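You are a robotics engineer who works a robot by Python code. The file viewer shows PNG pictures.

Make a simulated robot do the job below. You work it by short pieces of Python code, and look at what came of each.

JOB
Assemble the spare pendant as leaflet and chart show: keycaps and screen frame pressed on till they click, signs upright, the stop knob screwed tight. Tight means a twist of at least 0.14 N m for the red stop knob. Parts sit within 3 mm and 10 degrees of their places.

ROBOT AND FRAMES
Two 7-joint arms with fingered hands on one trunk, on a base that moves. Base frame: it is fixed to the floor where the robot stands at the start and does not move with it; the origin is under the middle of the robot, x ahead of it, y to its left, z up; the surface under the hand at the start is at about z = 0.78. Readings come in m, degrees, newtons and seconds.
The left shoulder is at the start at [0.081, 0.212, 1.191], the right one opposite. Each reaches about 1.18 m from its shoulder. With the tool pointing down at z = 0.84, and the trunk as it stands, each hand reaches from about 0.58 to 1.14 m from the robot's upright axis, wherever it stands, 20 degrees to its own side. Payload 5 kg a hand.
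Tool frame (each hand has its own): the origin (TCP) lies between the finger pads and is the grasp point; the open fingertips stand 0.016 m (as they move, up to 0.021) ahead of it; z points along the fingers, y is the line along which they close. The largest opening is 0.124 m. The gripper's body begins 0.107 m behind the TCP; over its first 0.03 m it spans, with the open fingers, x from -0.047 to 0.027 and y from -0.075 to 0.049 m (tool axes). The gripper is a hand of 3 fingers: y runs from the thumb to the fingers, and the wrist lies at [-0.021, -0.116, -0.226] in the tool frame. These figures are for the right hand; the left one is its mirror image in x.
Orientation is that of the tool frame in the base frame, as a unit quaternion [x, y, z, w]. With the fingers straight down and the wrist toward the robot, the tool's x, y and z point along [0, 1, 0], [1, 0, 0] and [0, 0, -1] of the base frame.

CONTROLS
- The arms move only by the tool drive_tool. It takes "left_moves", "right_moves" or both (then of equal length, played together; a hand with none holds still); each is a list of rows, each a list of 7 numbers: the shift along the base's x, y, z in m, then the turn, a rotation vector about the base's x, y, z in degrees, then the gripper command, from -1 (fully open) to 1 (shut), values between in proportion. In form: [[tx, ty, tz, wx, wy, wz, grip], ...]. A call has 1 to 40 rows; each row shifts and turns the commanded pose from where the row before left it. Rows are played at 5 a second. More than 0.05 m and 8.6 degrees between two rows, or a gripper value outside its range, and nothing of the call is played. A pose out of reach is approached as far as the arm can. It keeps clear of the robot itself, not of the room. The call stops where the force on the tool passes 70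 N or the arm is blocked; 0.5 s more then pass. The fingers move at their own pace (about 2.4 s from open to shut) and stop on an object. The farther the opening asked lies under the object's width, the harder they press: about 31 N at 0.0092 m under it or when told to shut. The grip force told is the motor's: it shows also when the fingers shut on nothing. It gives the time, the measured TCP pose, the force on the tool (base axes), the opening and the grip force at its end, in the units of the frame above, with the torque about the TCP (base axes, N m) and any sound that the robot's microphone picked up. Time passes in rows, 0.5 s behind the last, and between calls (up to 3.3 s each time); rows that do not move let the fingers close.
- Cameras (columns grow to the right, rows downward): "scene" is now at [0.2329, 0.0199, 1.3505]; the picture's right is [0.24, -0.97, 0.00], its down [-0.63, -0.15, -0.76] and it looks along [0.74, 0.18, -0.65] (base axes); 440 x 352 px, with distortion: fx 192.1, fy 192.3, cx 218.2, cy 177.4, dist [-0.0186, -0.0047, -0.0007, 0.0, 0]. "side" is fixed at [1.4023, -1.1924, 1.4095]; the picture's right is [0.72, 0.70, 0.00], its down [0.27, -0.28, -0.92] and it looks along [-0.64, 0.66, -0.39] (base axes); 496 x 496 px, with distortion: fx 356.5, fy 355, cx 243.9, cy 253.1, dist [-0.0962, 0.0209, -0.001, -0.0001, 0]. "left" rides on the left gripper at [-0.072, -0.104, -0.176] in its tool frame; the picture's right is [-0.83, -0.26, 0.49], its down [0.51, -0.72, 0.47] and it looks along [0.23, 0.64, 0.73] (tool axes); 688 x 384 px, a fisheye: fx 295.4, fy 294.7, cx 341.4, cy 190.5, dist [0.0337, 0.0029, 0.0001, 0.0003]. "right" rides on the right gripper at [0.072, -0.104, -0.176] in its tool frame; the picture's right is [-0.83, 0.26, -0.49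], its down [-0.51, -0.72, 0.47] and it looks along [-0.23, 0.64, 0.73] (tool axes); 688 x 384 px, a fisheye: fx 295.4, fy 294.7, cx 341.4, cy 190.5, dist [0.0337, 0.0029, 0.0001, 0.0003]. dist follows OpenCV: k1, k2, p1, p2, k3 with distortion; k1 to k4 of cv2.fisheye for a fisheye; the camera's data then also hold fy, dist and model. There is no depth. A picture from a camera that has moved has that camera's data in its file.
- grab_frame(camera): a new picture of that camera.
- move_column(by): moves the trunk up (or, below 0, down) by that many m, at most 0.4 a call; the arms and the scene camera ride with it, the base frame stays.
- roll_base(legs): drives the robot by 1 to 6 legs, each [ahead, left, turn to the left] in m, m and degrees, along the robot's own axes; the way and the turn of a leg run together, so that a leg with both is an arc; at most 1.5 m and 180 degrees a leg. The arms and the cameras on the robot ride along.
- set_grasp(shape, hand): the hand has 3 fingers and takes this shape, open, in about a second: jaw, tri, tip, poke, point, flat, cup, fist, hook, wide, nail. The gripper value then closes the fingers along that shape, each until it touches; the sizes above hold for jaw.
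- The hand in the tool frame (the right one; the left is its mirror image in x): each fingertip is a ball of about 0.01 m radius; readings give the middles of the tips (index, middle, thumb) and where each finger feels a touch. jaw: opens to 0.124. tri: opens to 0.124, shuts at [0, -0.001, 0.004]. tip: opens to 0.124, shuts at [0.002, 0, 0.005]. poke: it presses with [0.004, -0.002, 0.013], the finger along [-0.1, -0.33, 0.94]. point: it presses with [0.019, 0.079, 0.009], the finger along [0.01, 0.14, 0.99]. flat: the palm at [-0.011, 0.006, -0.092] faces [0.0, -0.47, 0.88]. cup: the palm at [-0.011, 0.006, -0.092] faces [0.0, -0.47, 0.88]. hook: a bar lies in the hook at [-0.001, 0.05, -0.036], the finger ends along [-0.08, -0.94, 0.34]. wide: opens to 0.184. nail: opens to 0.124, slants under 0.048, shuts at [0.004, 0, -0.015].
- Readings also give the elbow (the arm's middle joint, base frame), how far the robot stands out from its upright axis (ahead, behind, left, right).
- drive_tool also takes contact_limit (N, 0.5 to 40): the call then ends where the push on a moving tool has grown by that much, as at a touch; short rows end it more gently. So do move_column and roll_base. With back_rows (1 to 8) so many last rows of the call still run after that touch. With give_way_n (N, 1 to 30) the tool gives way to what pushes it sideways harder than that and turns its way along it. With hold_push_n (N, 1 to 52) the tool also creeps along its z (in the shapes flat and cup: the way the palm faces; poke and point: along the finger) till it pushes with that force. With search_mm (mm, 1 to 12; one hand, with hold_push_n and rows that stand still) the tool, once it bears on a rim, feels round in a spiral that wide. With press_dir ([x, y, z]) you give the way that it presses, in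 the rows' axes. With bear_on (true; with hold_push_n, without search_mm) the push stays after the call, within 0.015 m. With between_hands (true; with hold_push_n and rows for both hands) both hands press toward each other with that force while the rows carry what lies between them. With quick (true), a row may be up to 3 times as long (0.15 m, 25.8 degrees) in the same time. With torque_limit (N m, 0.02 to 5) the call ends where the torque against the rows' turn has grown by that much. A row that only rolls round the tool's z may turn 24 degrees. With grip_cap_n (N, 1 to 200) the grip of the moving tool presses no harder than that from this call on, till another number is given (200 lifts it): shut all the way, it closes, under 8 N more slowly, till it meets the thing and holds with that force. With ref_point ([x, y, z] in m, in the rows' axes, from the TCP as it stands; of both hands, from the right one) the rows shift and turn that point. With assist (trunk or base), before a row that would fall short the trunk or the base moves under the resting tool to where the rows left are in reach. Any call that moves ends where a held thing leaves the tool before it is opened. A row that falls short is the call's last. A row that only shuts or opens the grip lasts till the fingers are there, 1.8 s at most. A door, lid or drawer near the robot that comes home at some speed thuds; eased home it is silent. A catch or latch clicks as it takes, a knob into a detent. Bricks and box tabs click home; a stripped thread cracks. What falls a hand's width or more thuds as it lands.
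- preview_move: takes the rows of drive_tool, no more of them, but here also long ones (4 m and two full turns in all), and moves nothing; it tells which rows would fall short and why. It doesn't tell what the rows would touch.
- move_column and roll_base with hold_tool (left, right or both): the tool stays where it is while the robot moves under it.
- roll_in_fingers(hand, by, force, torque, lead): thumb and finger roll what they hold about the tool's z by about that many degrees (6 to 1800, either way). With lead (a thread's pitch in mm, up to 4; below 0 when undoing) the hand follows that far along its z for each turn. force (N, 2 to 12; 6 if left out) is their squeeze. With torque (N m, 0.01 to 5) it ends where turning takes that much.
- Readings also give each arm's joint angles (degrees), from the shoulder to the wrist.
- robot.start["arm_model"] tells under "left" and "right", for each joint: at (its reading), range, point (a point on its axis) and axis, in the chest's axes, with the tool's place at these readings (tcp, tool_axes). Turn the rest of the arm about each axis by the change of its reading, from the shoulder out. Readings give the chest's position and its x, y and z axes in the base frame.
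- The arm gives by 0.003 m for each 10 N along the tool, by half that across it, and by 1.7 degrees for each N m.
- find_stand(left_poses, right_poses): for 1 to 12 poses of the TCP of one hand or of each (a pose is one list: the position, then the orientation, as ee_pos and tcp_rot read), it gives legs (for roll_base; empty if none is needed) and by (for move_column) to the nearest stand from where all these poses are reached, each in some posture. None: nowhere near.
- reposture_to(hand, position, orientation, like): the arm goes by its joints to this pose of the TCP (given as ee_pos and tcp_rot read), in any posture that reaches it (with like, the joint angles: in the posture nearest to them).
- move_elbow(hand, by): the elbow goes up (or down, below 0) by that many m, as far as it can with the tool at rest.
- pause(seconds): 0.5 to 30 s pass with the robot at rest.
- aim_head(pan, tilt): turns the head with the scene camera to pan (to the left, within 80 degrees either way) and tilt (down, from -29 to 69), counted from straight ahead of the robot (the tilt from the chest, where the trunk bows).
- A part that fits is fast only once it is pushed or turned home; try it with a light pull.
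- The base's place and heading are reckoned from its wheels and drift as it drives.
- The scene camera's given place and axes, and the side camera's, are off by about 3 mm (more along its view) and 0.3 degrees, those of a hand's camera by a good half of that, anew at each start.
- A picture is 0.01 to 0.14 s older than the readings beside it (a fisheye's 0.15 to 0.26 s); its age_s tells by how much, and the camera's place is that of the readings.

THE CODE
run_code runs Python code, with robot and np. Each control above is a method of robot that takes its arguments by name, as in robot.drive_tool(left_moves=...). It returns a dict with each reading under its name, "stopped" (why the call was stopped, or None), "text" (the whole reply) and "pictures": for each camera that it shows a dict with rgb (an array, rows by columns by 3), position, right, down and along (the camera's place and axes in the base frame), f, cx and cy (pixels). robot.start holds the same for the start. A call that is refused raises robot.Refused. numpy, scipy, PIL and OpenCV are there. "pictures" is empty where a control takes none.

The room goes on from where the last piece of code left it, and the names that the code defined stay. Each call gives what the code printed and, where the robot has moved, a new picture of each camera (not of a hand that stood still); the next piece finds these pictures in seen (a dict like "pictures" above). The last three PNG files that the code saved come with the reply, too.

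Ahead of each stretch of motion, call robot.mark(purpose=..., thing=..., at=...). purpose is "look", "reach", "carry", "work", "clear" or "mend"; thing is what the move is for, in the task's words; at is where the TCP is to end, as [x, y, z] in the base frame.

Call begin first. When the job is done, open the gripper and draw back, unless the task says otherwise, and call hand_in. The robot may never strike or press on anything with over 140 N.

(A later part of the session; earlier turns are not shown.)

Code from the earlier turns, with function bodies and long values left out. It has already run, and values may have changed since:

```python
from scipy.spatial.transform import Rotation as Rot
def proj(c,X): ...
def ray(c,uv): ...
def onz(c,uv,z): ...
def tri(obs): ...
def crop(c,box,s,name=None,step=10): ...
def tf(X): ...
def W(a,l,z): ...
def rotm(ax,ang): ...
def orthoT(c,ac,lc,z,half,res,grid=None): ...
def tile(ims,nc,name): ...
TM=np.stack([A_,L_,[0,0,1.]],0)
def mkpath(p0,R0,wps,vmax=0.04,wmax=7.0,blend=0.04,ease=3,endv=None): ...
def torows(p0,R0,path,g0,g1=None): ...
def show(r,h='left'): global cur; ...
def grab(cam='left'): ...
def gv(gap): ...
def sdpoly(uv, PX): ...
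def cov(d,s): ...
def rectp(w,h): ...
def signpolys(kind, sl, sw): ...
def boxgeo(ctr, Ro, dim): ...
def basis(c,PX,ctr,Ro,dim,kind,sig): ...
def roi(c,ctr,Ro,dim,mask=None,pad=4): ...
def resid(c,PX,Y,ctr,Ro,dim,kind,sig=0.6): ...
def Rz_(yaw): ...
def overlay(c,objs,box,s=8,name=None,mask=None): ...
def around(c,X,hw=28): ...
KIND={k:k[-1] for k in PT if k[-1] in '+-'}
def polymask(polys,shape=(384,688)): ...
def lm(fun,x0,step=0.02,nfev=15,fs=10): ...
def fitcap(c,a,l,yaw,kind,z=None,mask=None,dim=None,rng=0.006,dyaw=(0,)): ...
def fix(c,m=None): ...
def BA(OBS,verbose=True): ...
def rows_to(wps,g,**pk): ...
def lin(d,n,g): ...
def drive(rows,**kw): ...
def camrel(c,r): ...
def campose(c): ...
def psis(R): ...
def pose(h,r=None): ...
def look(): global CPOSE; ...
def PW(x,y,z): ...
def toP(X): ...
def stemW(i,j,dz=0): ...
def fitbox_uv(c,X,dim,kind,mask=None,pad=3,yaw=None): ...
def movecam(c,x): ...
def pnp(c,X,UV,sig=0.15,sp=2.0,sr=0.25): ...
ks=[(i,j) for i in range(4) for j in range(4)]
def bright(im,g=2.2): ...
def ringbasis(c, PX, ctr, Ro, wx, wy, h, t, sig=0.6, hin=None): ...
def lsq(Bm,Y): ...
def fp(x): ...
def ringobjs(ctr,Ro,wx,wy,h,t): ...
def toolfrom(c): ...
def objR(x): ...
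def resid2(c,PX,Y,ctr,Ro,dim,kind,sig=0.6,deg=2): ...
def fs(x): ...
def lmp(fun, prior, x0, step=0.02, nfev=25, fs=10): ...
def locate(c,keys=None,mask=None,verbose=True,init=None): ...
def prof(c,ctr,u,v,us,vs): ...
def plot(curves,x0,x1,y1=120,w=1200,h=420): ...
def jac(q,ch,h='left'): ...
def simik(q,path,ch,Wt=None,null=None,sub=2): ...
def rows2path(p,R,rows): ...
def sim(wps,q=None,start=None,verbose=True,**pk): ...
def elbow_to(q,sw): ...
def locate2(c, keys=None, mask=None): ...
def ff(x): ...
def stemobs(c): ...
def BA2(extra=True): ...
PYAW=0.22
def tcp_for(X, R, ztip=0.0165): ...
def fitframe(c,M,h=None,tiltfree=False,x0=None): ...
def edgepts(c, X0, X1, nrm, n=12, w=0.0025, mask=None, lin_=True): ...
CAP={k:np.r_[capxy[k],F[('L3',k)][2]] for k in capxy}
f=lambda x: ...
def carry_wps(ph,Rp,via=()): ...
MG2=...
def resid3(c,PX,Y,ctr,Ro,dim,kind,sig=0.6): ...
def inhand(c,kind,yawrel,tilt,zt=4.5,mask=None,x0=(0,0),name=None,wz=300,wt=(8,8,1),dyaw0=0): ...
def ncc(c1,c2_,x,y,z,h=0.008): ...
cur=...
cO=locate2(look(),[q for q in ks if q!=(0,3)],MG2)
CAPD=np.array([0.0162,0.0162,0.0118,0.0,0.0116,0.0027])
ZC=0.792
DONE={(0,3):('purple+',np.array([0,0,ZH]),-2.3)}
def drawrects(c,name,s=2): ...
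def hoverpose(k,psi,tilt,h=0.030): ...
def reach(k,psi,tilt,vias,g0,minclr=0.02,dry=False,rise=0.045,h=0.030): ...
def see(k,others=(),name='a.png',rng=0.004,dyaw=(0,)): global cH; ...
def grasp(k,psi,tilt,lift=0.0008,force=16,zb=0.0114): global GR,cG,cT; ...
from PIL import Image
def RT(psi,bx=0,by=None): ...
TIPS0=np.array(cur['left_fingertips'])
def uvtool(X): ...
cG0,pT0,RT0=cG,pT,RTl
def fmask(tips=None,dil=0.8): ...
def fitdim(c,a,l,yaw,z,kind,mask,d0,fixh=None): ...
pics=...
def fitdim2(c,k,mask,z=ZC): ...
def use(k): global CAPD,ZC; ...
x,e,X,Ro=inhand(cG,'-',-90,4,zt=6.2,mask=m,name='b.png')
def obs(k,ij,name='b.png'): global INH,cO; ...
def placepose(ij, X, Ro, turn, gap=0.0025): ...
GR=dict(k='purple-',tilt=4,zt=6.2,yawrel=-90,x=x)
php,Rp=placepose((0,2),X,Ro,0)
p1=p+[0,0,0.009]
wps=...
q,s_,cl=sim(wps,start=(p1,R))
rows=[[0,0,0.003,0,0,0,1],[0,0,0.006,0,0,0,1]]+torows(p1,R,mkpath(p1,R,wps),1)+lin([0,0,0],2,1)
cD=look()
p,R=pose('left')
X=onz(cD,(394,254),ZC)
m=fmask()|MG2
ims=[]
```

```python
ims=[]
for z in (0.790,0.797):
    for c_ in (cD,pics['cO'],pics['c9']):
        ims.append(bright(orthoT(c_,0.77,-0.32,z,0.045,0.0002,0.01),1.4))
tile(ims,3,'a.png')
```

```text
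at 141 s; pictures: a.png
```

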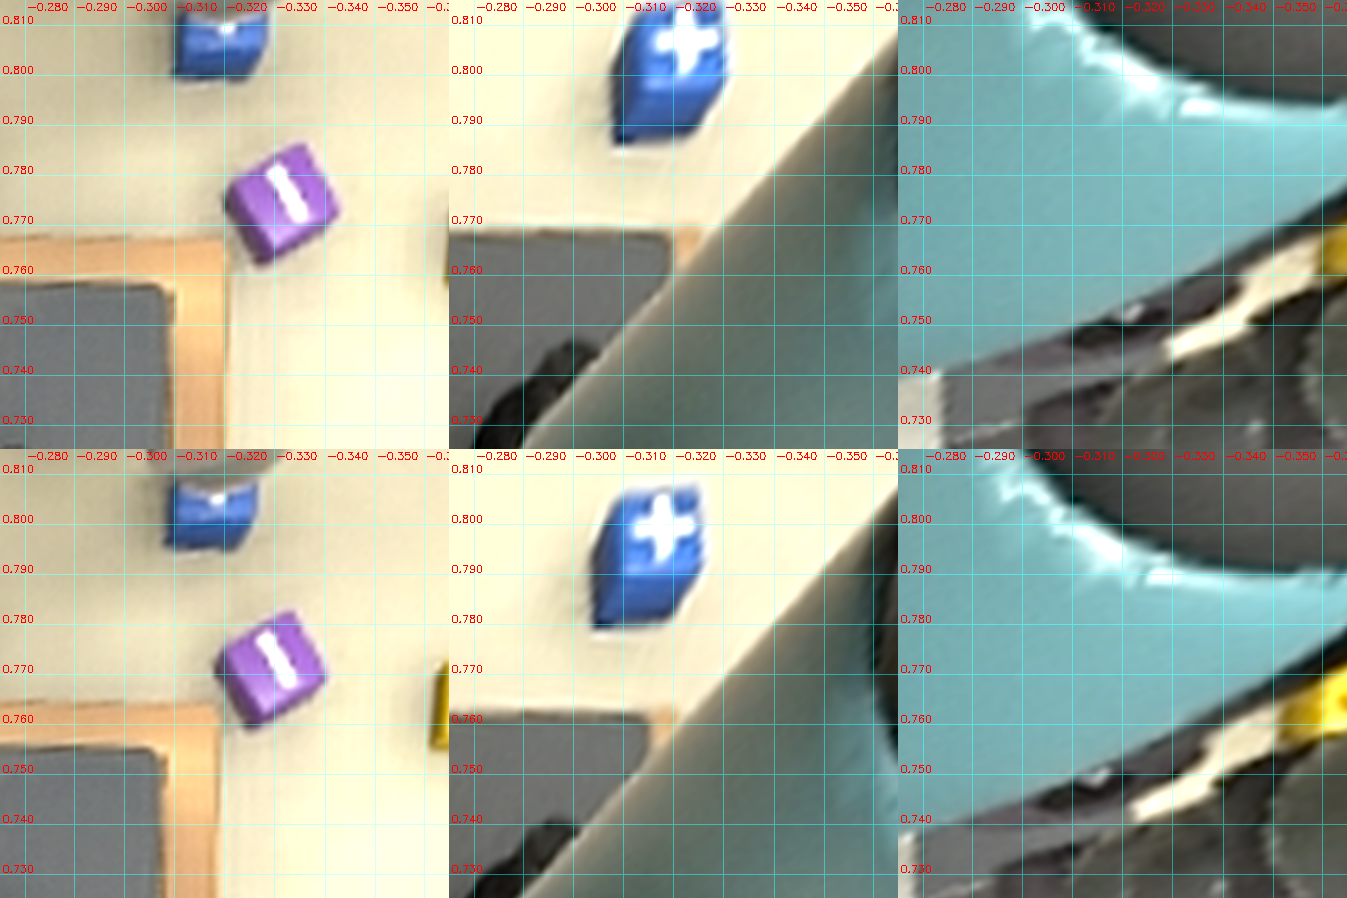

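```python
robot.mark(purpose='mend',thing='purple minus keycap',at=W(0.7758,-0.3325,0.80).tolist())
r=show(robot.set_grasp(shape='nail',hand='left'))
BY=0.0
Rg=RT(-60.5,0);ph=W(0.7758,-0.3325,0.835)
g=gv(0.016)
rows=rows_to([(ph,Rg)],g,vmax=0.006,ease=2)+lin([0,0,0],2,g)
print(len(rows))
r=drive(rows)
cN=look();cb=dict(cN);cb['rgb']=bright(cN['rgb'],1.5)
crop(cb,(280,180,420,320),7,'b.png')
```

```text
t 141.7 stop: None | tcp [ 0.7758 -0.3088  0.8793] psi -62.0 tilt y 4.0 x -1.5 F [-0.6673 -0.5336  0.8   ] T [0.01, -0.02, -0.01] gap 0.1142 grip 0.0
   q [ 51.3  76.1 -64.5 114.7  65.7 -33.6  -2.1] sw 96 armclr 0.102 handclr 0.096 tips [[-0.0014, 0.0643, 0.0051], [0.0122, -0.0042, -0.0566], [-0.0018, -0.0692, 0.0031]]
12
t 144.6 stop: None | tcp [ 0.7737 -0.3338  0.8356] psi -60.5 tilt y -0.2 x -0.3 F [ 0.0165  0.223  -1.1   ] T [0.0, 0.01, 0.01] gap 0.017 grip 0.1
   q [ 50.2  70.8 -65.3 109.8  66.7 -34.4  -1.6] sw 94 armclr 0.068 handclr 0.078 tips [[-0.005, 0.0155, -0.0156], [0.0141, -0.0037, -0.0582], [-0.0027, -0.0209, -0.0168]]
   >> left_mean force : [0.06, 0.01, 0.39]
   >> right_mean force : [0.05, -0.11, 0.04]
   >> left joints allow a turn about the tool's z of : [180.0, -160.0]
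at 145 s; pictures: scene, left, side, b.png
```

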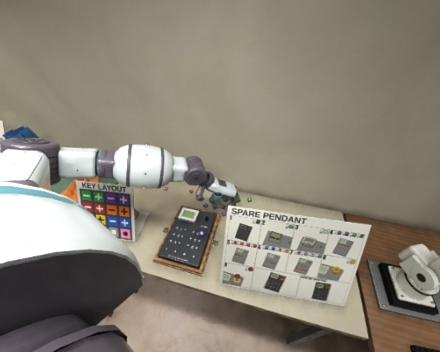

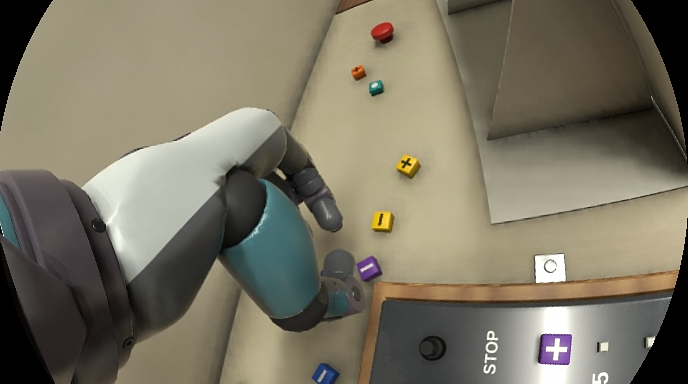

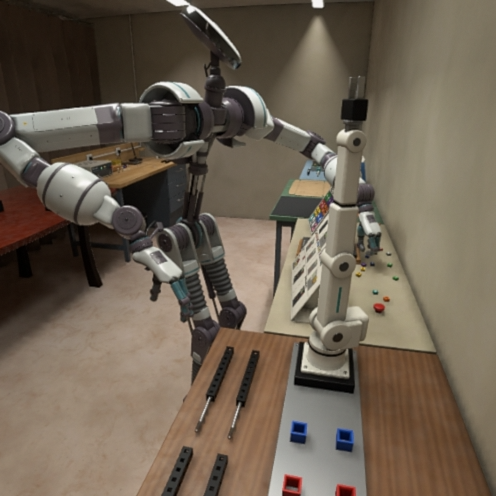

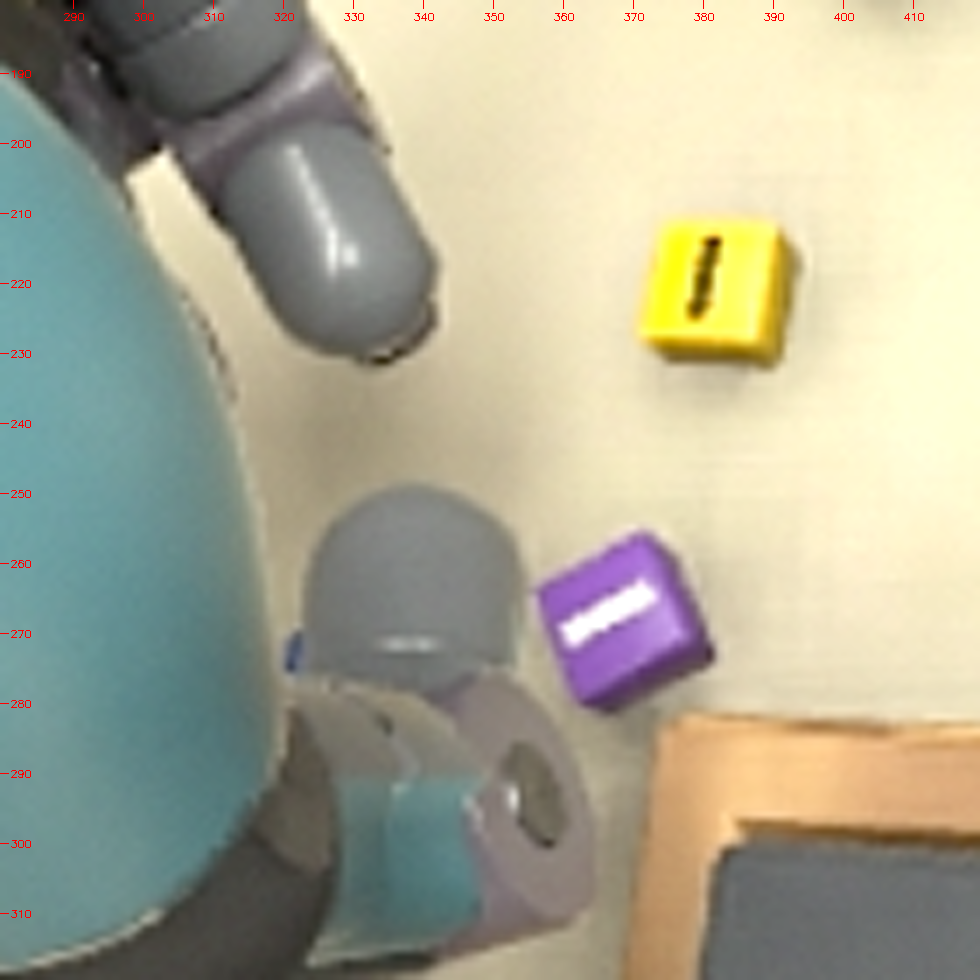

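```python
def rayt(c,uv):
    p,R=toolfrom(c);o=1000*R.T@(np.array(c['position'])-p);d=R.T@ray(c,uv);return o,d
def atx(c,uv,x):
    o,d=rayt(c,uv);return np.round(o+d*(x-o[0])/d[0],1)
def aty(c,uv,y):
    o,d=rayt(c,uv);return np.round(o+d*(y-o[1])/d[1],1)
p,R=toolfrom(cN)
for i in (0,2): print('site',proj(cN,p+R@np.array(cur['left_fingertips'][i])))
for i in (0,2): print('site tip shape',uvtool(TIPS0[i]))
for x in (-12,-14,-16): print('hinge nail',atx(cN,(355.7,293),x),'hinge tip',atx(cG0,(350.3,267),x+2))
for x in (-3,-5,-7): print('index nail',atx(cN,(335,231),x),'index cuff',atx(cN,(318,198),x),' tip shape cuff',atx(cG0,(333,221),x+2))
cs=grab('side');crop(cs,(340,200,400,280),10,'a.png')
cs=grab('scene');crop(cs,(190,165,250,225),12,'b.png')
```

```text
site [329.039  220.5067]
site [338.5304 264.6176]
site tip shape [341.1031 233.0297]
site tip shape [348.043  267.8928]
hinge nail [-12.  -48.  -26.6] hinge tip [-10.  -26.3 -16.6]
hinge nail [-14.  -50.  -31.6] hinge tip [-12.  -28.9 -21.8]
hinge nail [-16.  -52.  -36.6] hinge tip [-14.  -31.5 -27. ]
index nail [-3.  11.7 -5.6] index cuff [ -3.   37.  -18.9]  tip shape cuff [-1.  26.1  1.6]
index nail [ -5.    8.3 -10.6] index cuff [ -5.   32.9 -23.4]  tip shape cuff [-3.  22.4 -3.4]
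index nail [ -7.    4.8 -15.6] index cuff [ -7.   28.7 -28. ]  tip shape cuff [-5.  18.6 -8.4]
at 145 s; pictures: a.png, b.png
```

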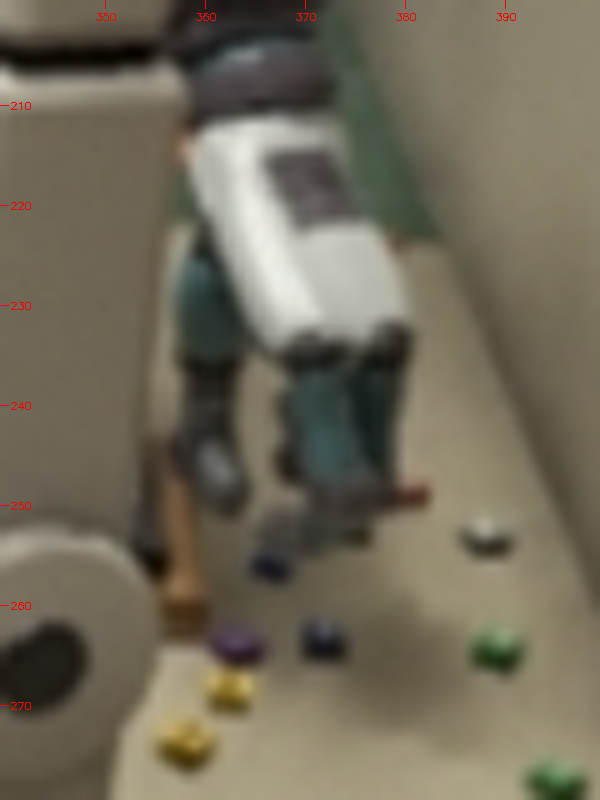

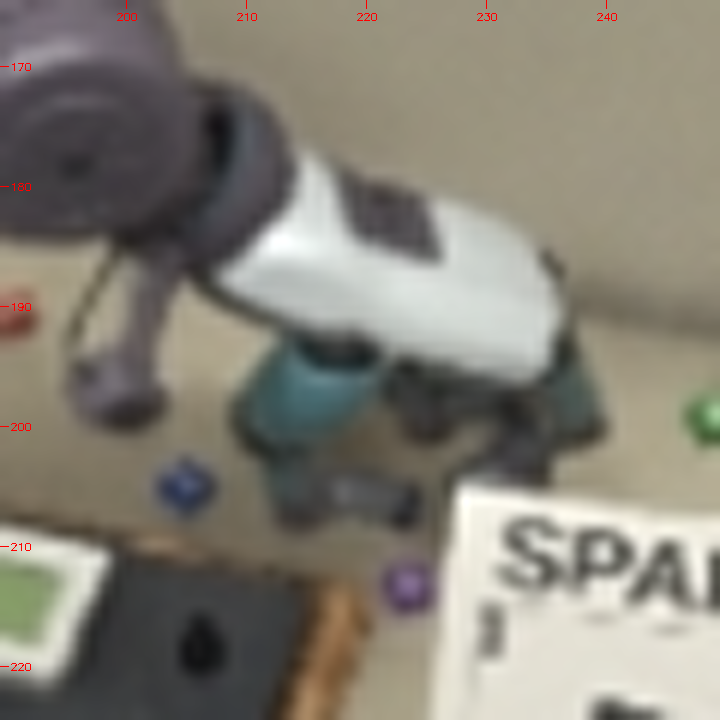

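```python
use('purple-')
v=fitcap(cN,*CAP['purple-'],'-',mask=None,rng=0.003);print(np.array(v),CAP['purple-'])
use('yellow-');v2=fitcap(cN,*CAP['yellow-'],'-',mask=None,rng=0.003);print(np.array(v2),CAP['yellow-']);use('purple-')
Rg=RT(-97,0);ph=W(0.776,-0.3325,0.79)
sim([(ph+[0,0,0.02],Rg),(ph-[0,0,0.015],Rg)])
Image.fromarray(bright(orthoT(cN,0.78,-0.335,0.803,0.06,0.00015,0.01),1.3)).save('b.png')
```

```text
[  0.7728  -0.3316 120.9185  11.3969] [  0.7758  -0.3325 119.6906]
[ 0.7666 -0.376  -3.8098 14.2385] [ 0.7689 -0.3761 -4.4136]
rows 9 arm 0.033(chart,row 8) hand 0.083(leaf,row 0) jointmargin 34(j4) maxdq 13 min|q6| 34 sw_end 91 qend [ 52.  63. -66.  93. 102. -48. -66.]
at 145 s; pictures: b.png
```

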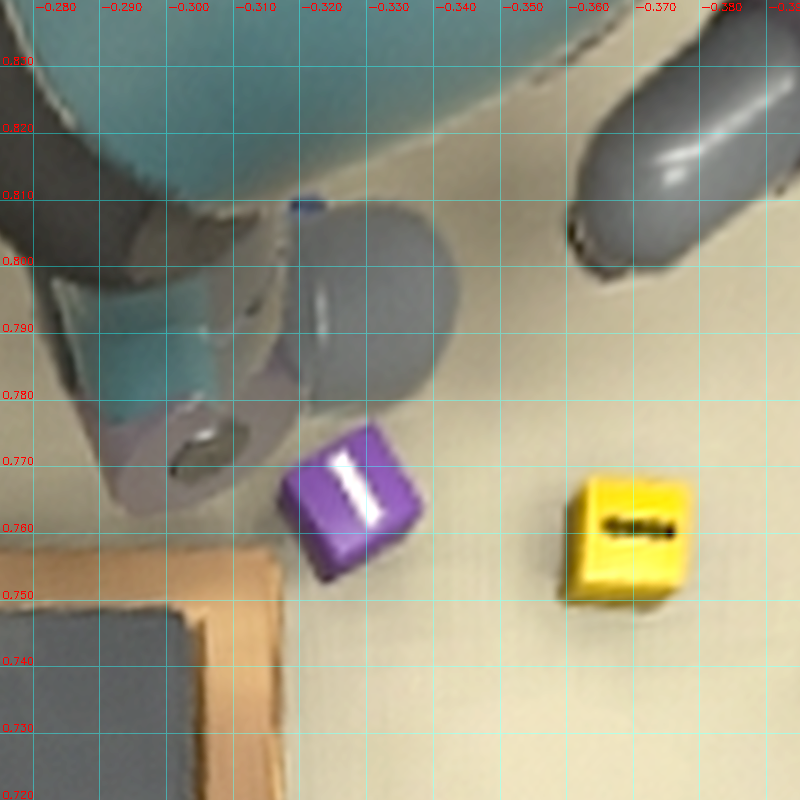

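```python
CAP['purple-']=np.array([0.7728,-0.3316,-59.3]);CAP['yellow-']=np.array(v2[:3])
PCN=np.array([-0.003,-0.002,-0.012])
Rg=RT(-102,0);pg=W(0.7735,-0.3316,0)-Rg@PCN;pg[2]=0.803
g=gv(0.030)
rows=rows_to([(pg+[0,0,0.02],Rg),(pg,Rg)],g,vmax=0.012,ease=2)+lin([0,0,0],1,g)
r=drive(rows)
cN2=look();cb=dict(cN2);cb['rgb']=bright(cN2['rgb'],1.5)
p,R=pose('left')
v=fitcap(cN2,*CAP['purple-'],'-',mask=None,rng=0.003);print(np.array(v),np.round(1000*R.T@(W(v[0],v[1],ZC)-p),1))
overlay(cb,[(W(v[0],v[1],ZC),Rz_(v[2]),CAPD,'-')],(280,180,420,320),7,'b.png')
```

```text
t 147.0 stop: None | tcp [ 0.7763 -0.3342  0.8027] psi -101.7 tilt y 0.1 x 0.5 F [ 0.9415  0.6029 -1.3   ] T [0.0, 0.01, 0.0] gap 0.03 grip 0.0
   q [ 54.4  63.2 -65.9  94.9 102.8 -52.5 -67.9] sw 90 armclr 0.051 handclr 0.083 tips [[-0.0038, 0.0252, -0.015], [0.0128, -0.004, -0.0566], [-0.0028, -0.0251, -0.0165]]
   >> left joints allow a turn about the tool's z of : [140.0, -200.0]
[  0.7716  -0.3303 -61.3877  16.7042] [-5.9 -2.6 11.7]
at 147 s; pictures: scene, left, side, b.png
```

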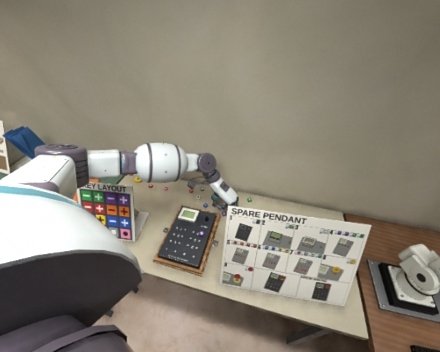

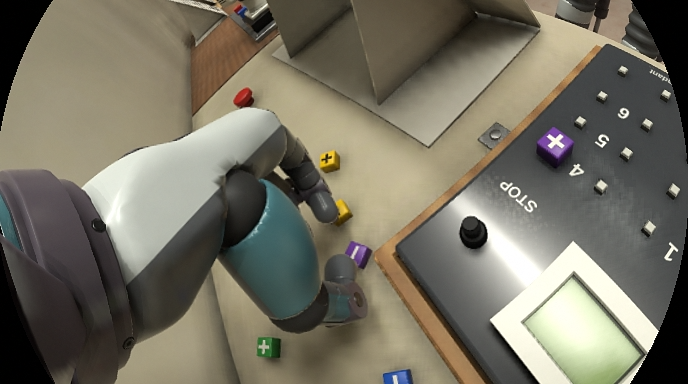

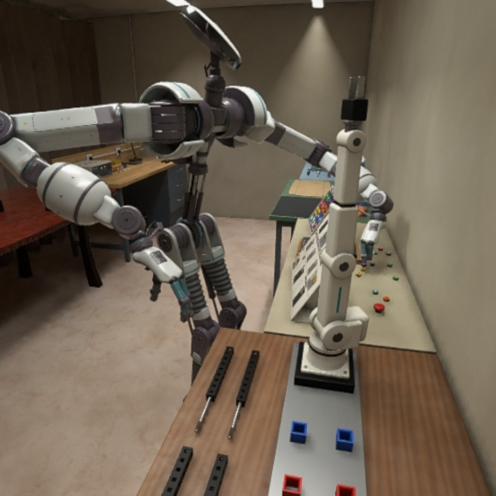

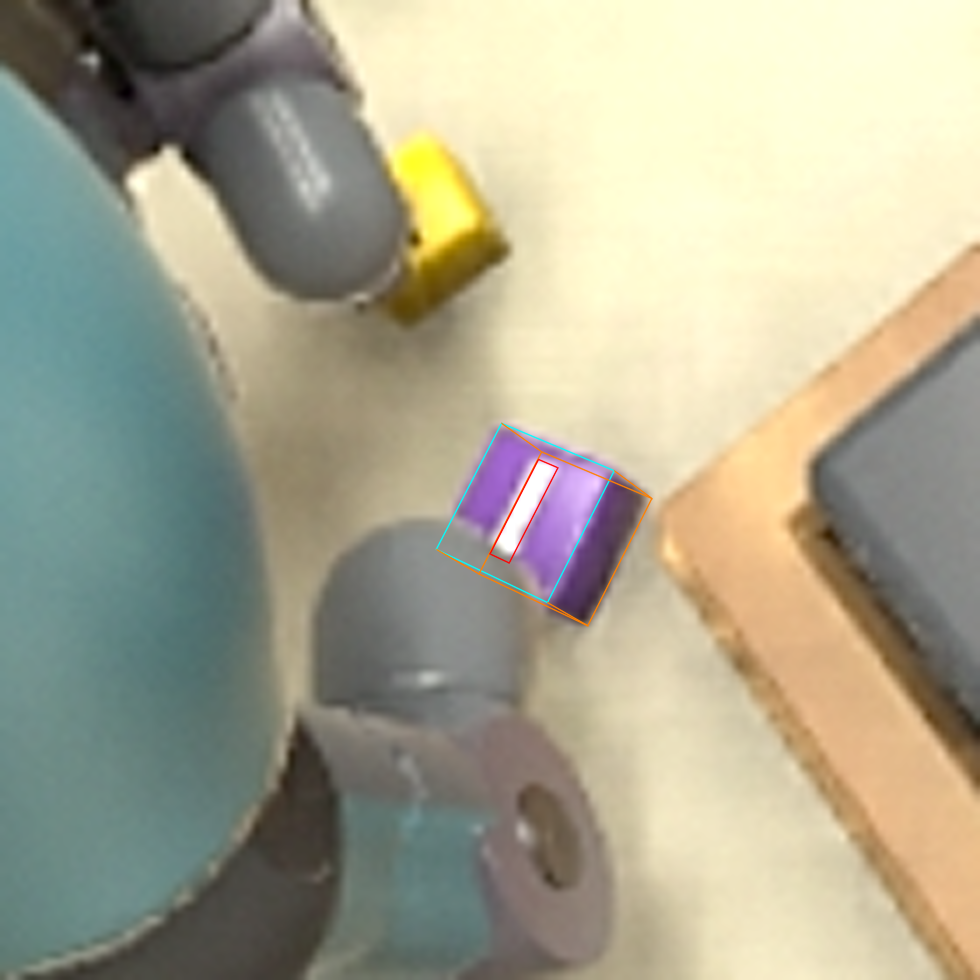

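```python
X=tri([(cN,(375.3,282.3)),(cN2,(374.3,257))]);X=X[0] if isinstance(X,tuple) else X
print('jig corner',tf(X),np.round(1000*R.T@(X-p),1))
print('yellow-',np.round(1000*R.T@(W(*CAP['yellow-'][:2],ZC)-p),1))
d=R@np.array([-0.0020,-0.0018,0])
rows=[[float(d[0]),float(d[1]),-0.005,0,0,0,g],[0,0,-0.005,0,0,0,g],[0,0,-0.004,0,0,0,g],[0,0,-0.003,0,0,0,g],[0,0,-0.002,0,0,0,g]]+lin([0,0,-0.018],12,g)
r=drive(rows,contact_limit=3)
cN3=look();cb=dict(cN3);cb['rgb']=bright(cN3['rgb'],1.5)
crop(cb,(280,170,420,310),7,'b.png')
```

```text
jig corner [ 0.7619 -0.3181  0.7894] [-17.8 -12.5  12.8]
yellow- [-1.4 43.1 11.3]
t 149.3 stop: stopped in row 9 (left hand): the force on the tool changed by as much as was asked; the commanded pose now lies on the row's line, as far along as the tool got | tcp [ 0.7748 -0.3321  0.7819] psi -101.7 tilt y 0.1 x 0.5 F [ 0.9449 -0.5632  0.5   ] T [-0.03, 0.03, 0.03] gap 0.0301 grip 0.1
   q [ 52.9  62.2 -65.8  93.3 102.7 -51.5 -69.5] sw 90 armclr 0.038 handclr 0.084 tips [[-0.0035, 0.0255, -0.0151], [0.0128, -0.004, -0.0566], [-0.0028, -0.0251, -0.0165]]
   >> left_touch : [[-0.0041, 0.036, -0.0083], None, None]
   >> left joints allow a turn about the tool's z of : [140.0, -200.0]
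   >> stopped in row 9 (left hand) : the force on the tool changed by as much as was asked; the commanded pose now lies on the row's line, as far along as the tool got
at 149 s; pictures: scene, left, side, b.png
```

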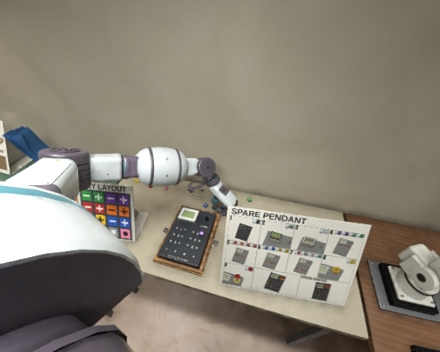

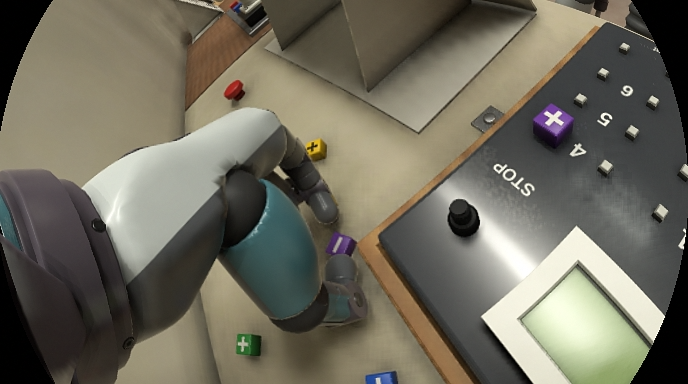

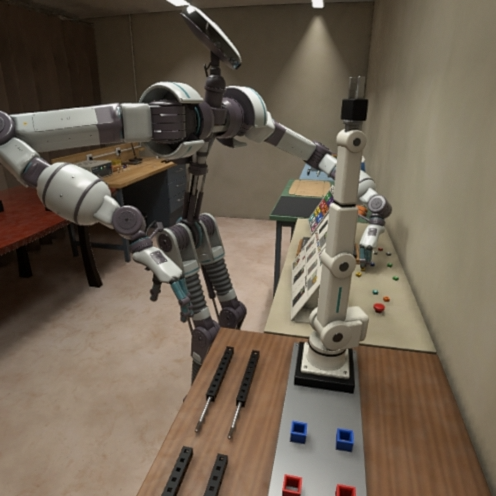

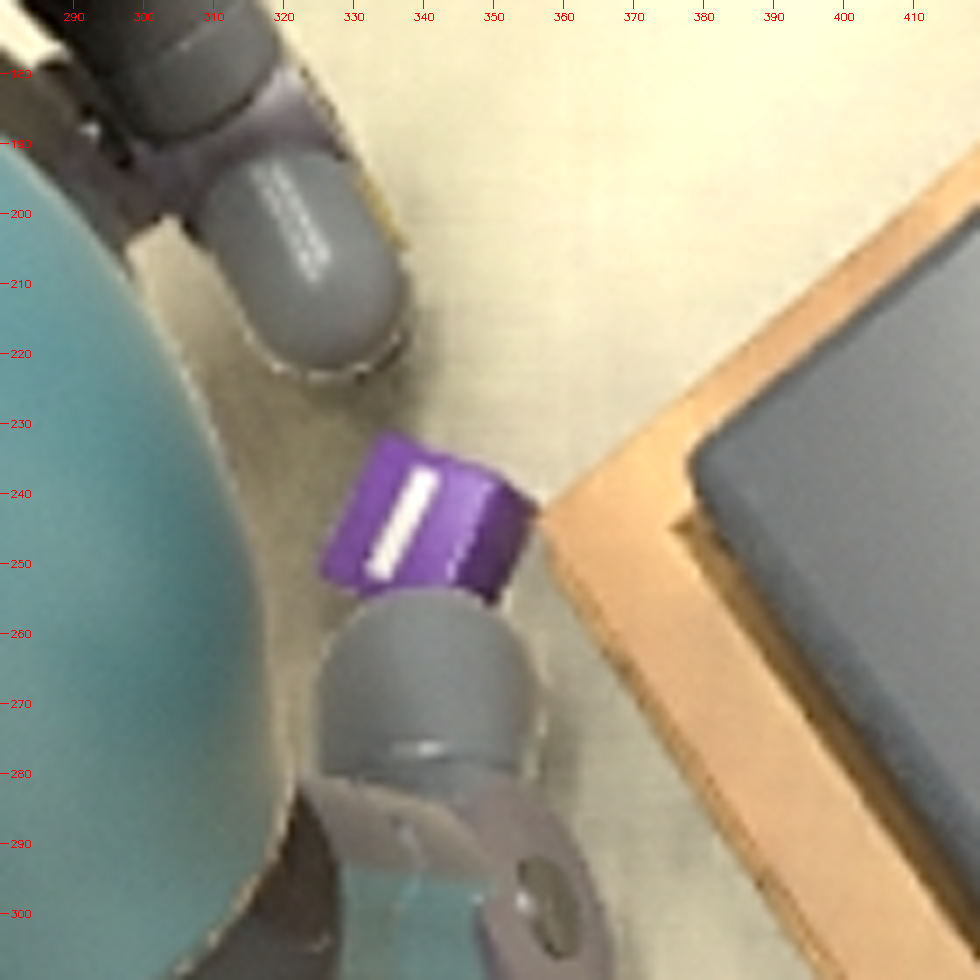

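```python
r=drive([[0,0,0.0003,0,0,0,gv(0.024)],[0,0,-0.0008,0,0,0,1],[0,0,0,0,0,0,1]],grip_cap_n=4)
cN4=look();cb=dict(cN4);cb['rgb']=bright(cN4['rgb'],1.5)
crop(cb,(300,190,390,280),11,'b.png')
```

```text
t 151.6 stop: None | tcp [ 0.7748 -0.3321  0.783 ] psi -101.7 tilt y 0.1 x 0.5 F [-0.256  -0.4295  0.6   ] T [-0.02, -0.04, 0.03] gap 0.0167 grip 4.2
   q [ 52.8  62.3 -65.8  93.3 102.7 -51.5 -69.6] sw 90 armclr 0.037 handclr 0.084 tips [[-0.0049, 0.0172, -0.0151], [0.0127, -0.0039, -0.0645], [-0.0029, -0.0208, -0.0175]]
   >> left_touch : [[-0.0038, 0.0098, -0.0077], None, [-0.0008, -0.014, -0.0061]]
   >> left joints allow a turn about the tool's z of : [140.0, -200.0]
at 152 s; pictures: scene, left, side, b.png
```

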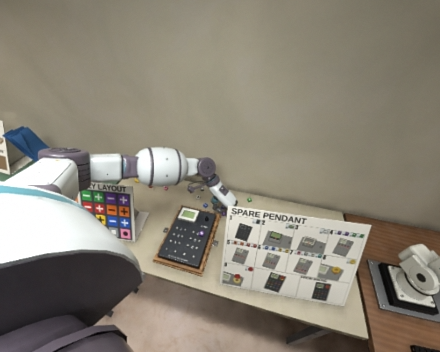

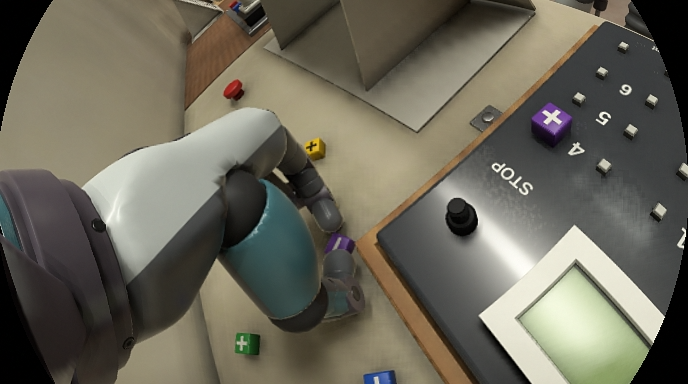

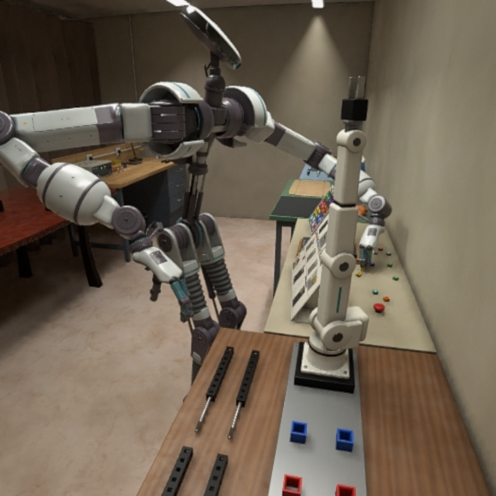

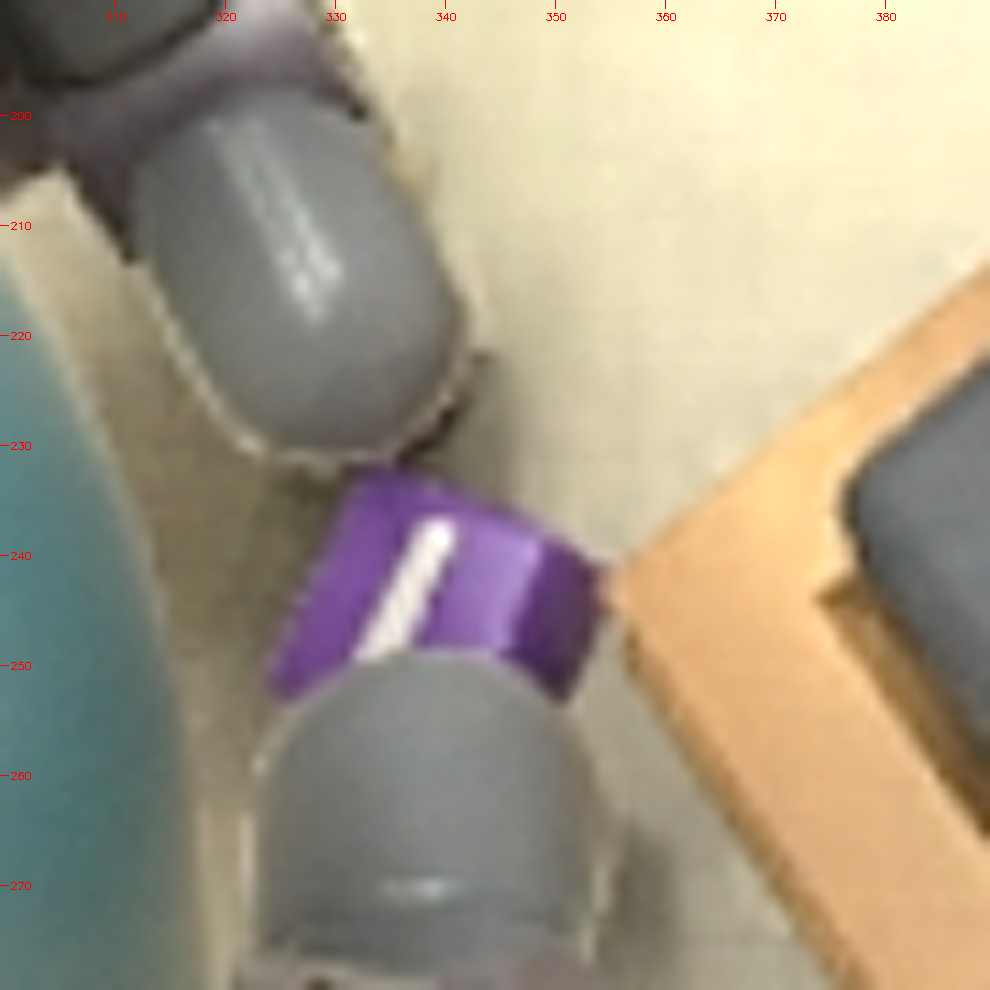

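```python
p,R=pose('left')
pc=np.array([-0.0025,-0.002,-0.008])
R1=rotm([0,0,1],np.radians(15))@R;p1=W(0.812,-0.372,0)-R1@pc;p1[2]=p[2]
rows=rows_to([(p1,R1)],1,vmax=0.012,ease=2)
BY=-5.0
R2=RT(-46,0);PCN=np.array([-0.0035,-0.002,-0.0092]);p2=W(0.812,-0.372,0)-R2@PCN;p2[2]=0.785
g=gv(0.028)
rows+=[[0,0,0,0,0,0,1],[0,0,0,0,0,0,g],[0,0,0.001,0,0,0,g]]
rows+=torows(p1+[0,0,0.001],R1,mkpath(p1+[0,0,0.001],R1,[(p2,R2)],ease=1,wmax=8),g)
print(len(rows));sim([(p1,R1),(p2,R2)])
r=drive(rows[:len(rows_to([(p1,R1)],1,vmax=0.012,ease=2))])
c5=look();cb=dict(c5);cb['rgb']=bright(c5['rgb'],1.5)
crop(cb,(300,190,390,280),11,'b.png')
```

```text
16
rows 11 arm 0.037(chart,row 10) hand 0.069(leaf,row 10) jointmargin 39(j4) maxdq 14 min|q6| 30 sw_end 87 qend [ 43.  62. -59. 104.  43. -33.  24.]
t 153.7 stop: None | tcp [ 0.8139 -0.3745  0.7823] psi -86.6 tilt y -0.1 x 0.0 F [-0.413  0.479  2.7  ] T [-0.04, 0.01, -0.02] gap 0.0167 grip 4.2
   q [ 54.5  58.6 -66.   91.4  94.7 -44.7 -51. ] sw 87 armclr 0.047 handclr 0.066 tips [[-0.0049, 0.0172, -0.0151], [0.013, -0.0049, -0.0655], [-0.0029, -0.0208, -0.0175]]
   >> left_touch : [[-0.0027, 0.0129, -0.0074], None, [-0.0006, -0.0148, -0.0061]]
   >> left joints allow a turn about the tool's z of : [150.0, -150.0]
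at 154 s; pictures: scene, left, side, b.png
```

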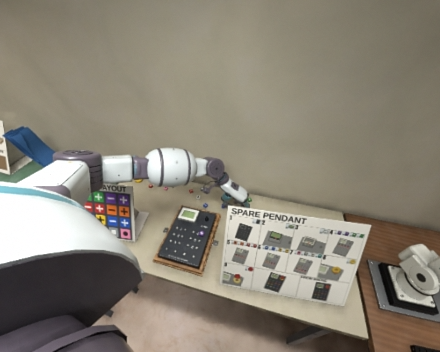

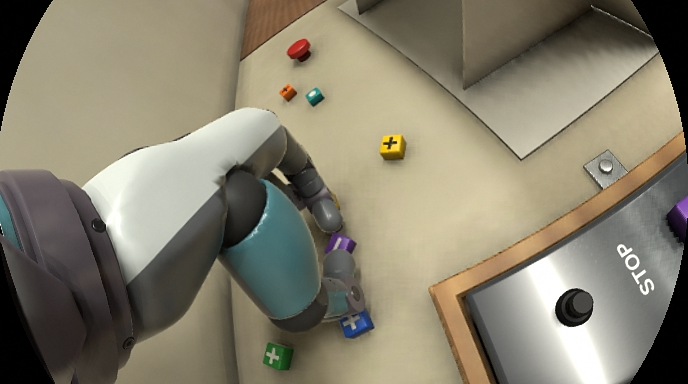

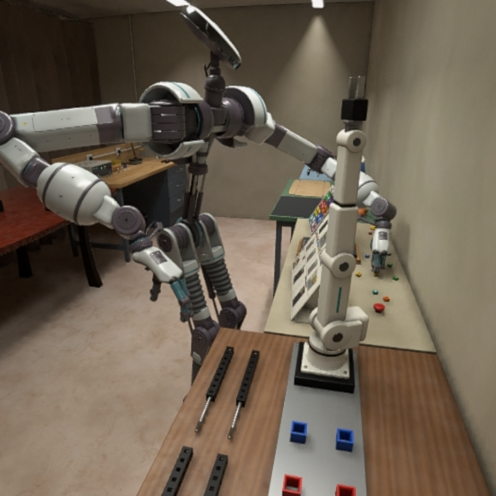

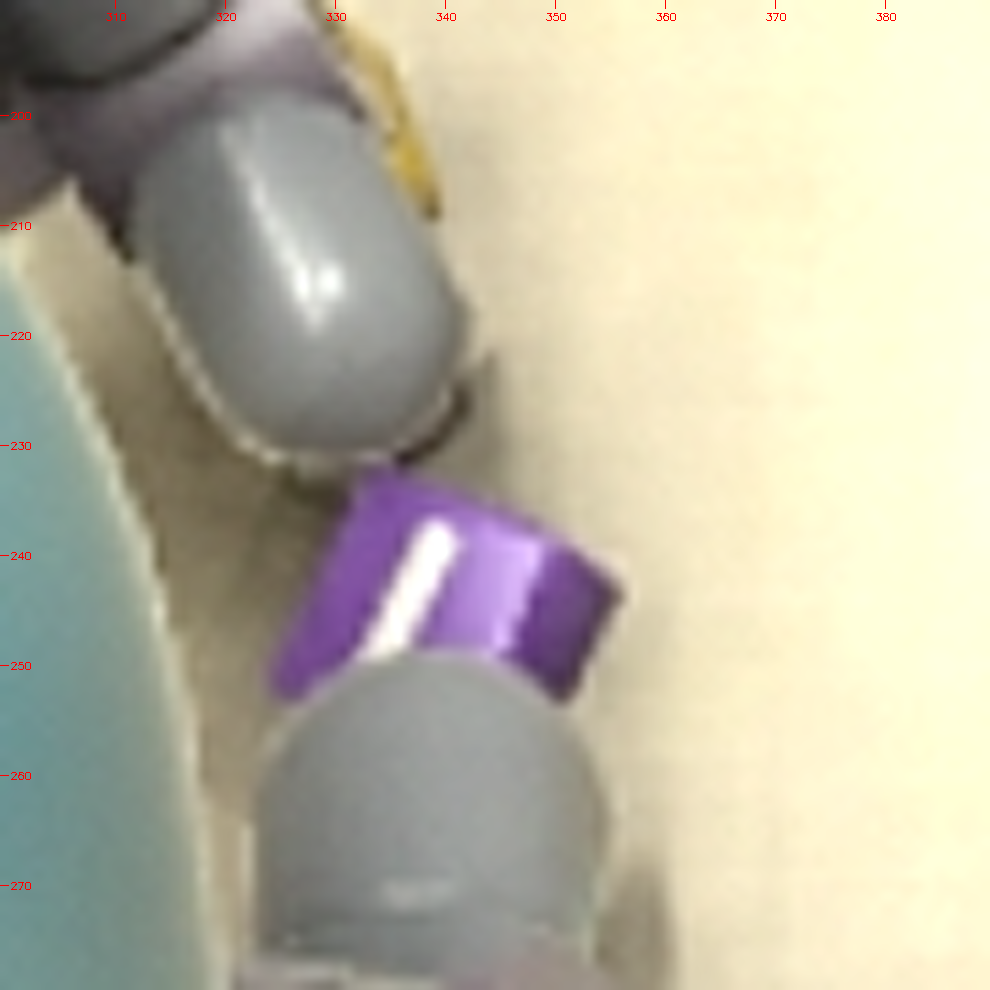

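```python
p,R=pose('left')
R2=RT(-46,0);p2=W(0.8115,-0.3725,0)-R2@PCN;p2[2]=0.790
g=gv(0.028)
rows=[[0,0,0.001,0,0,0,gv(0.024)],[0,0,0.003,0,0,0,g],[0,0,0.004,0,0,0,g]]
pp=p+[0,0,0.008]
rows+=torows(pp,R,mkpath(pp,R,[(p2,R2)],ease=1,wmax=8),g)+lin([0,0,0],1,g)
r=drive(rows)
c5=look();p,R=pose('left');cb=dict(c5);cb['rgb']=bright(c5['rgb'],1.5)
use('purple-');CAP['purple-']=np.array([0.8115,-0.3725,-46]);CAP['yellow-']=np.array([0.8145,-0.415,11])
objs=[]
for k in('purple-','yellow-'):
    v=fitcap(c5,*CAP[k],'-',mask=None,rng=0.0045,dyaw=(-10,0,10));print(k,np.array(v),np.round(1000*R.T@(W(v[0],v[1],ZC)-p),1));objs.append((W(v[0],v[1],ZC),Rz_(v[2]),CAPD,'-'))
overlay(cb,objs,(290,180,410,300),8,'b.png')
```

```text
t 156.2 stop: None | tcp [ 0.8159 -0.3723  0.7909] psi -46.3 tilt y 0.0 x -4.9 F [-0.1024 -0.1718  0.5   ] T [0.01, 0.02, -0.01] gap 0.0285 grip 0.0
   q [ 43.   62.5 -58.9 105.   42.7 -33.6  24.2] sw 87 armclr 0.040 handclr 0.066 tips [[-0.0034, 0.0237, -0.0146], [0.0135, -0.0052, -0.0558], [-0.0025, -0.0254, -0.0173]]
   >> left joints allow a turn about the tool's z of : [190.0, -110.0]
purple- [  0.8123  -0.3743 -44.5804  12.0325] [-2.5 -1.3 -1.1]
yellow- [ 0.8151 -0.416   4.4348 13.9378] [-29.3  30.6   1.6]
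at 156 s; pictures: scene, left, side, b.png
```

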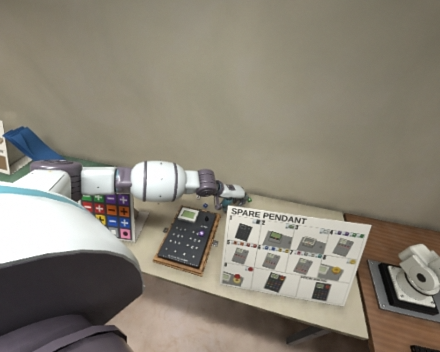

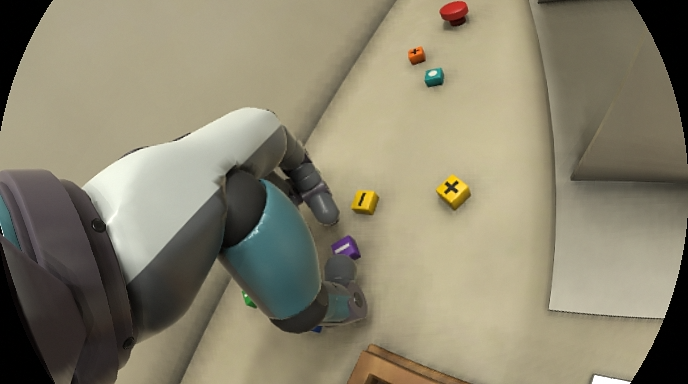

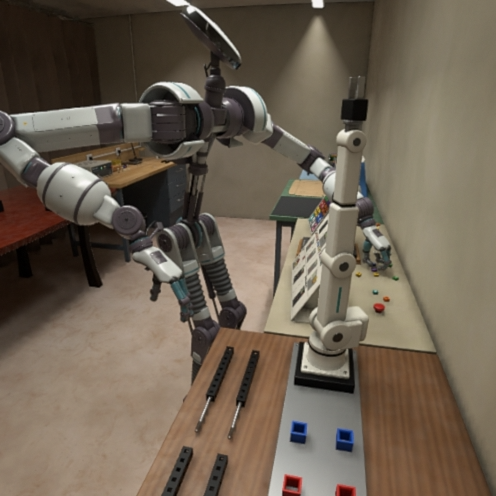

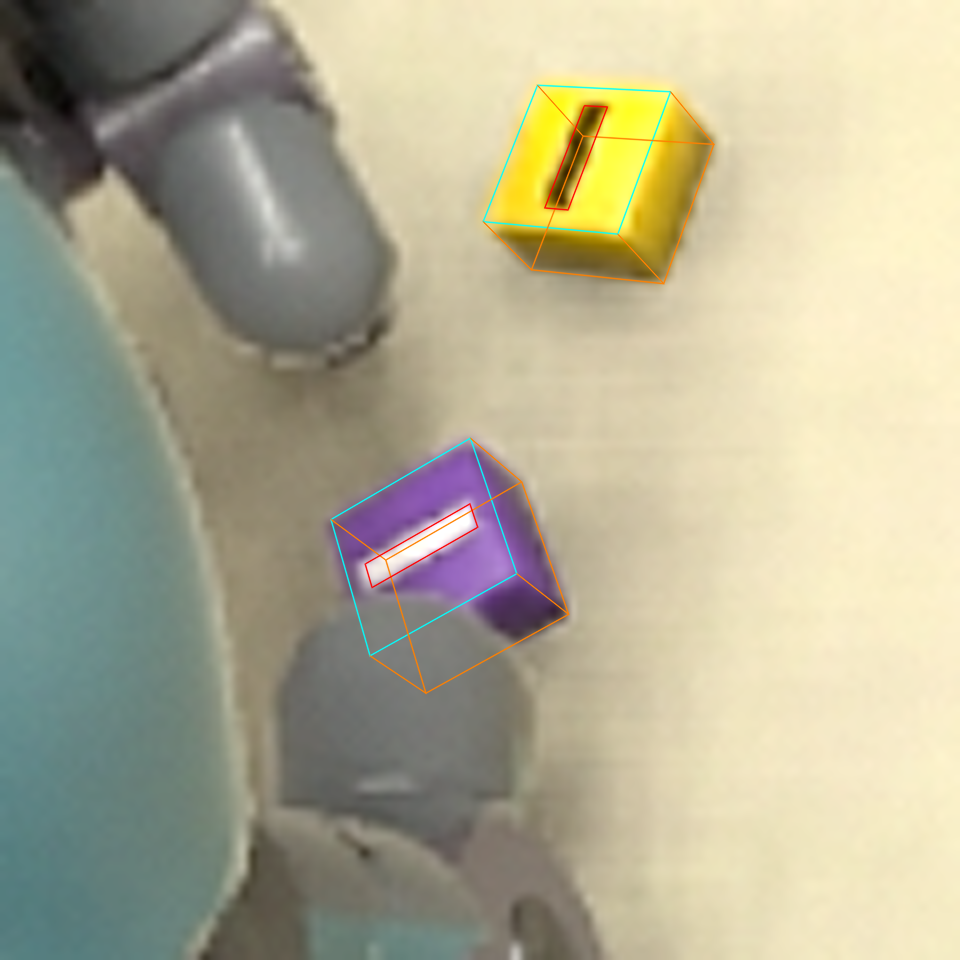

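```python
CAP['purple-']=np.array([0.8123,-0.3743,-44.6]);CAP['yellow-']=np.array([0.8151,-0.416,4.4])
BY=-1.5
R2=RT(-45.5,0);PCN=np.array([-0.0035,-0.0017,-0.011]);p2=W(0.8123,-0.3743,0)-R2@PCN;p2[2]=0.7795
rows=rows_to([(p2,R2)],g,vmax=0.004,ease=1)+lin([0,0,0],1,g)
r=drive(rows,contact_limit=3)
c6n=look();p,R=pose('left')
v=fitcap(c6n,*CAP['purple-'],'-',mask=None,rng=0.003);print(np.array(v),np.round(1000*R.T@(W(v[0],v[1],ZC)-p),1))
assert r['stopped'] is None
r=drive([[0,0,0,0,0,0,1],[0,0,0,0,0,0,1]],grip_cap_n=5)
cG=look();cb=dict(cG);cb['rgb']=bright(cG['rgb'],1.5);cb2=dict(c6n);cb2['rgb']=bright(c6n['rgb'],1.5)
tile([crop(cb2,(305,205,375,275),10),crop(cb,(305,205,375,275),10)],2,'b.png')
```

```text
t 157.4 stop: None | tcp [ 0.818  -0.373   0.7797] psi -45.5 tilt y 0.3 x -1.5 F [ 0.5632  0.9449 -0.3   ] T [0.01, -0.02, 0.0] gap 0.0285 grip 0.1
   q [ 44.2  61.1 -59.7 103.6  43.9 -37.2  23.4] sw 86 armclr 0.039 handclr 0.066 tips [[-0.0034, 0.0237, -0.0146], [0.0135, -0.0052, -0.0558], [-0.0025, -0.0254, -0.0173]]
   >> left joints allow a turn about the tool's z of : [190.0, -110.0]
[  0.811   -0.3724 -44.6501  12.4139] [ -4.4  -3.1 -11.9]
t 159.3 stop: None | tcp [ 0.817  -0.3721  0.7804] psi -45.3 tilt y 0.3 x -1.5 F [ 0.0529 -0.4972  1.9   ] T [-0.03, 0.0, 0.03] gap 0.0092 grip 5.6
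   q [ 44.2  61.1 -59.7 103.7  43.9 -37.2  23.5] sw 86 armclr 0.040 handclr 0.067 tips [[-0.0064, 0.0132, -0.0148], [0.0131, -0.0033, -0.0661], [-0.003, -0.0192, -0.0172]]
   >> left_mean force : [0.1, 0.1, 0.55]
   >> left_touch : [[-0.0026, 0.007, -0.0082], None, [-0.001, -0.0109, -0.0093]]
   >> right_mean force : [0.26, 0.14, 0.25]
   >> left joints allow a turn about the tool's z of : [190.0, -110.0]
at 159 s; pictures: scene, left, side, b.png
```

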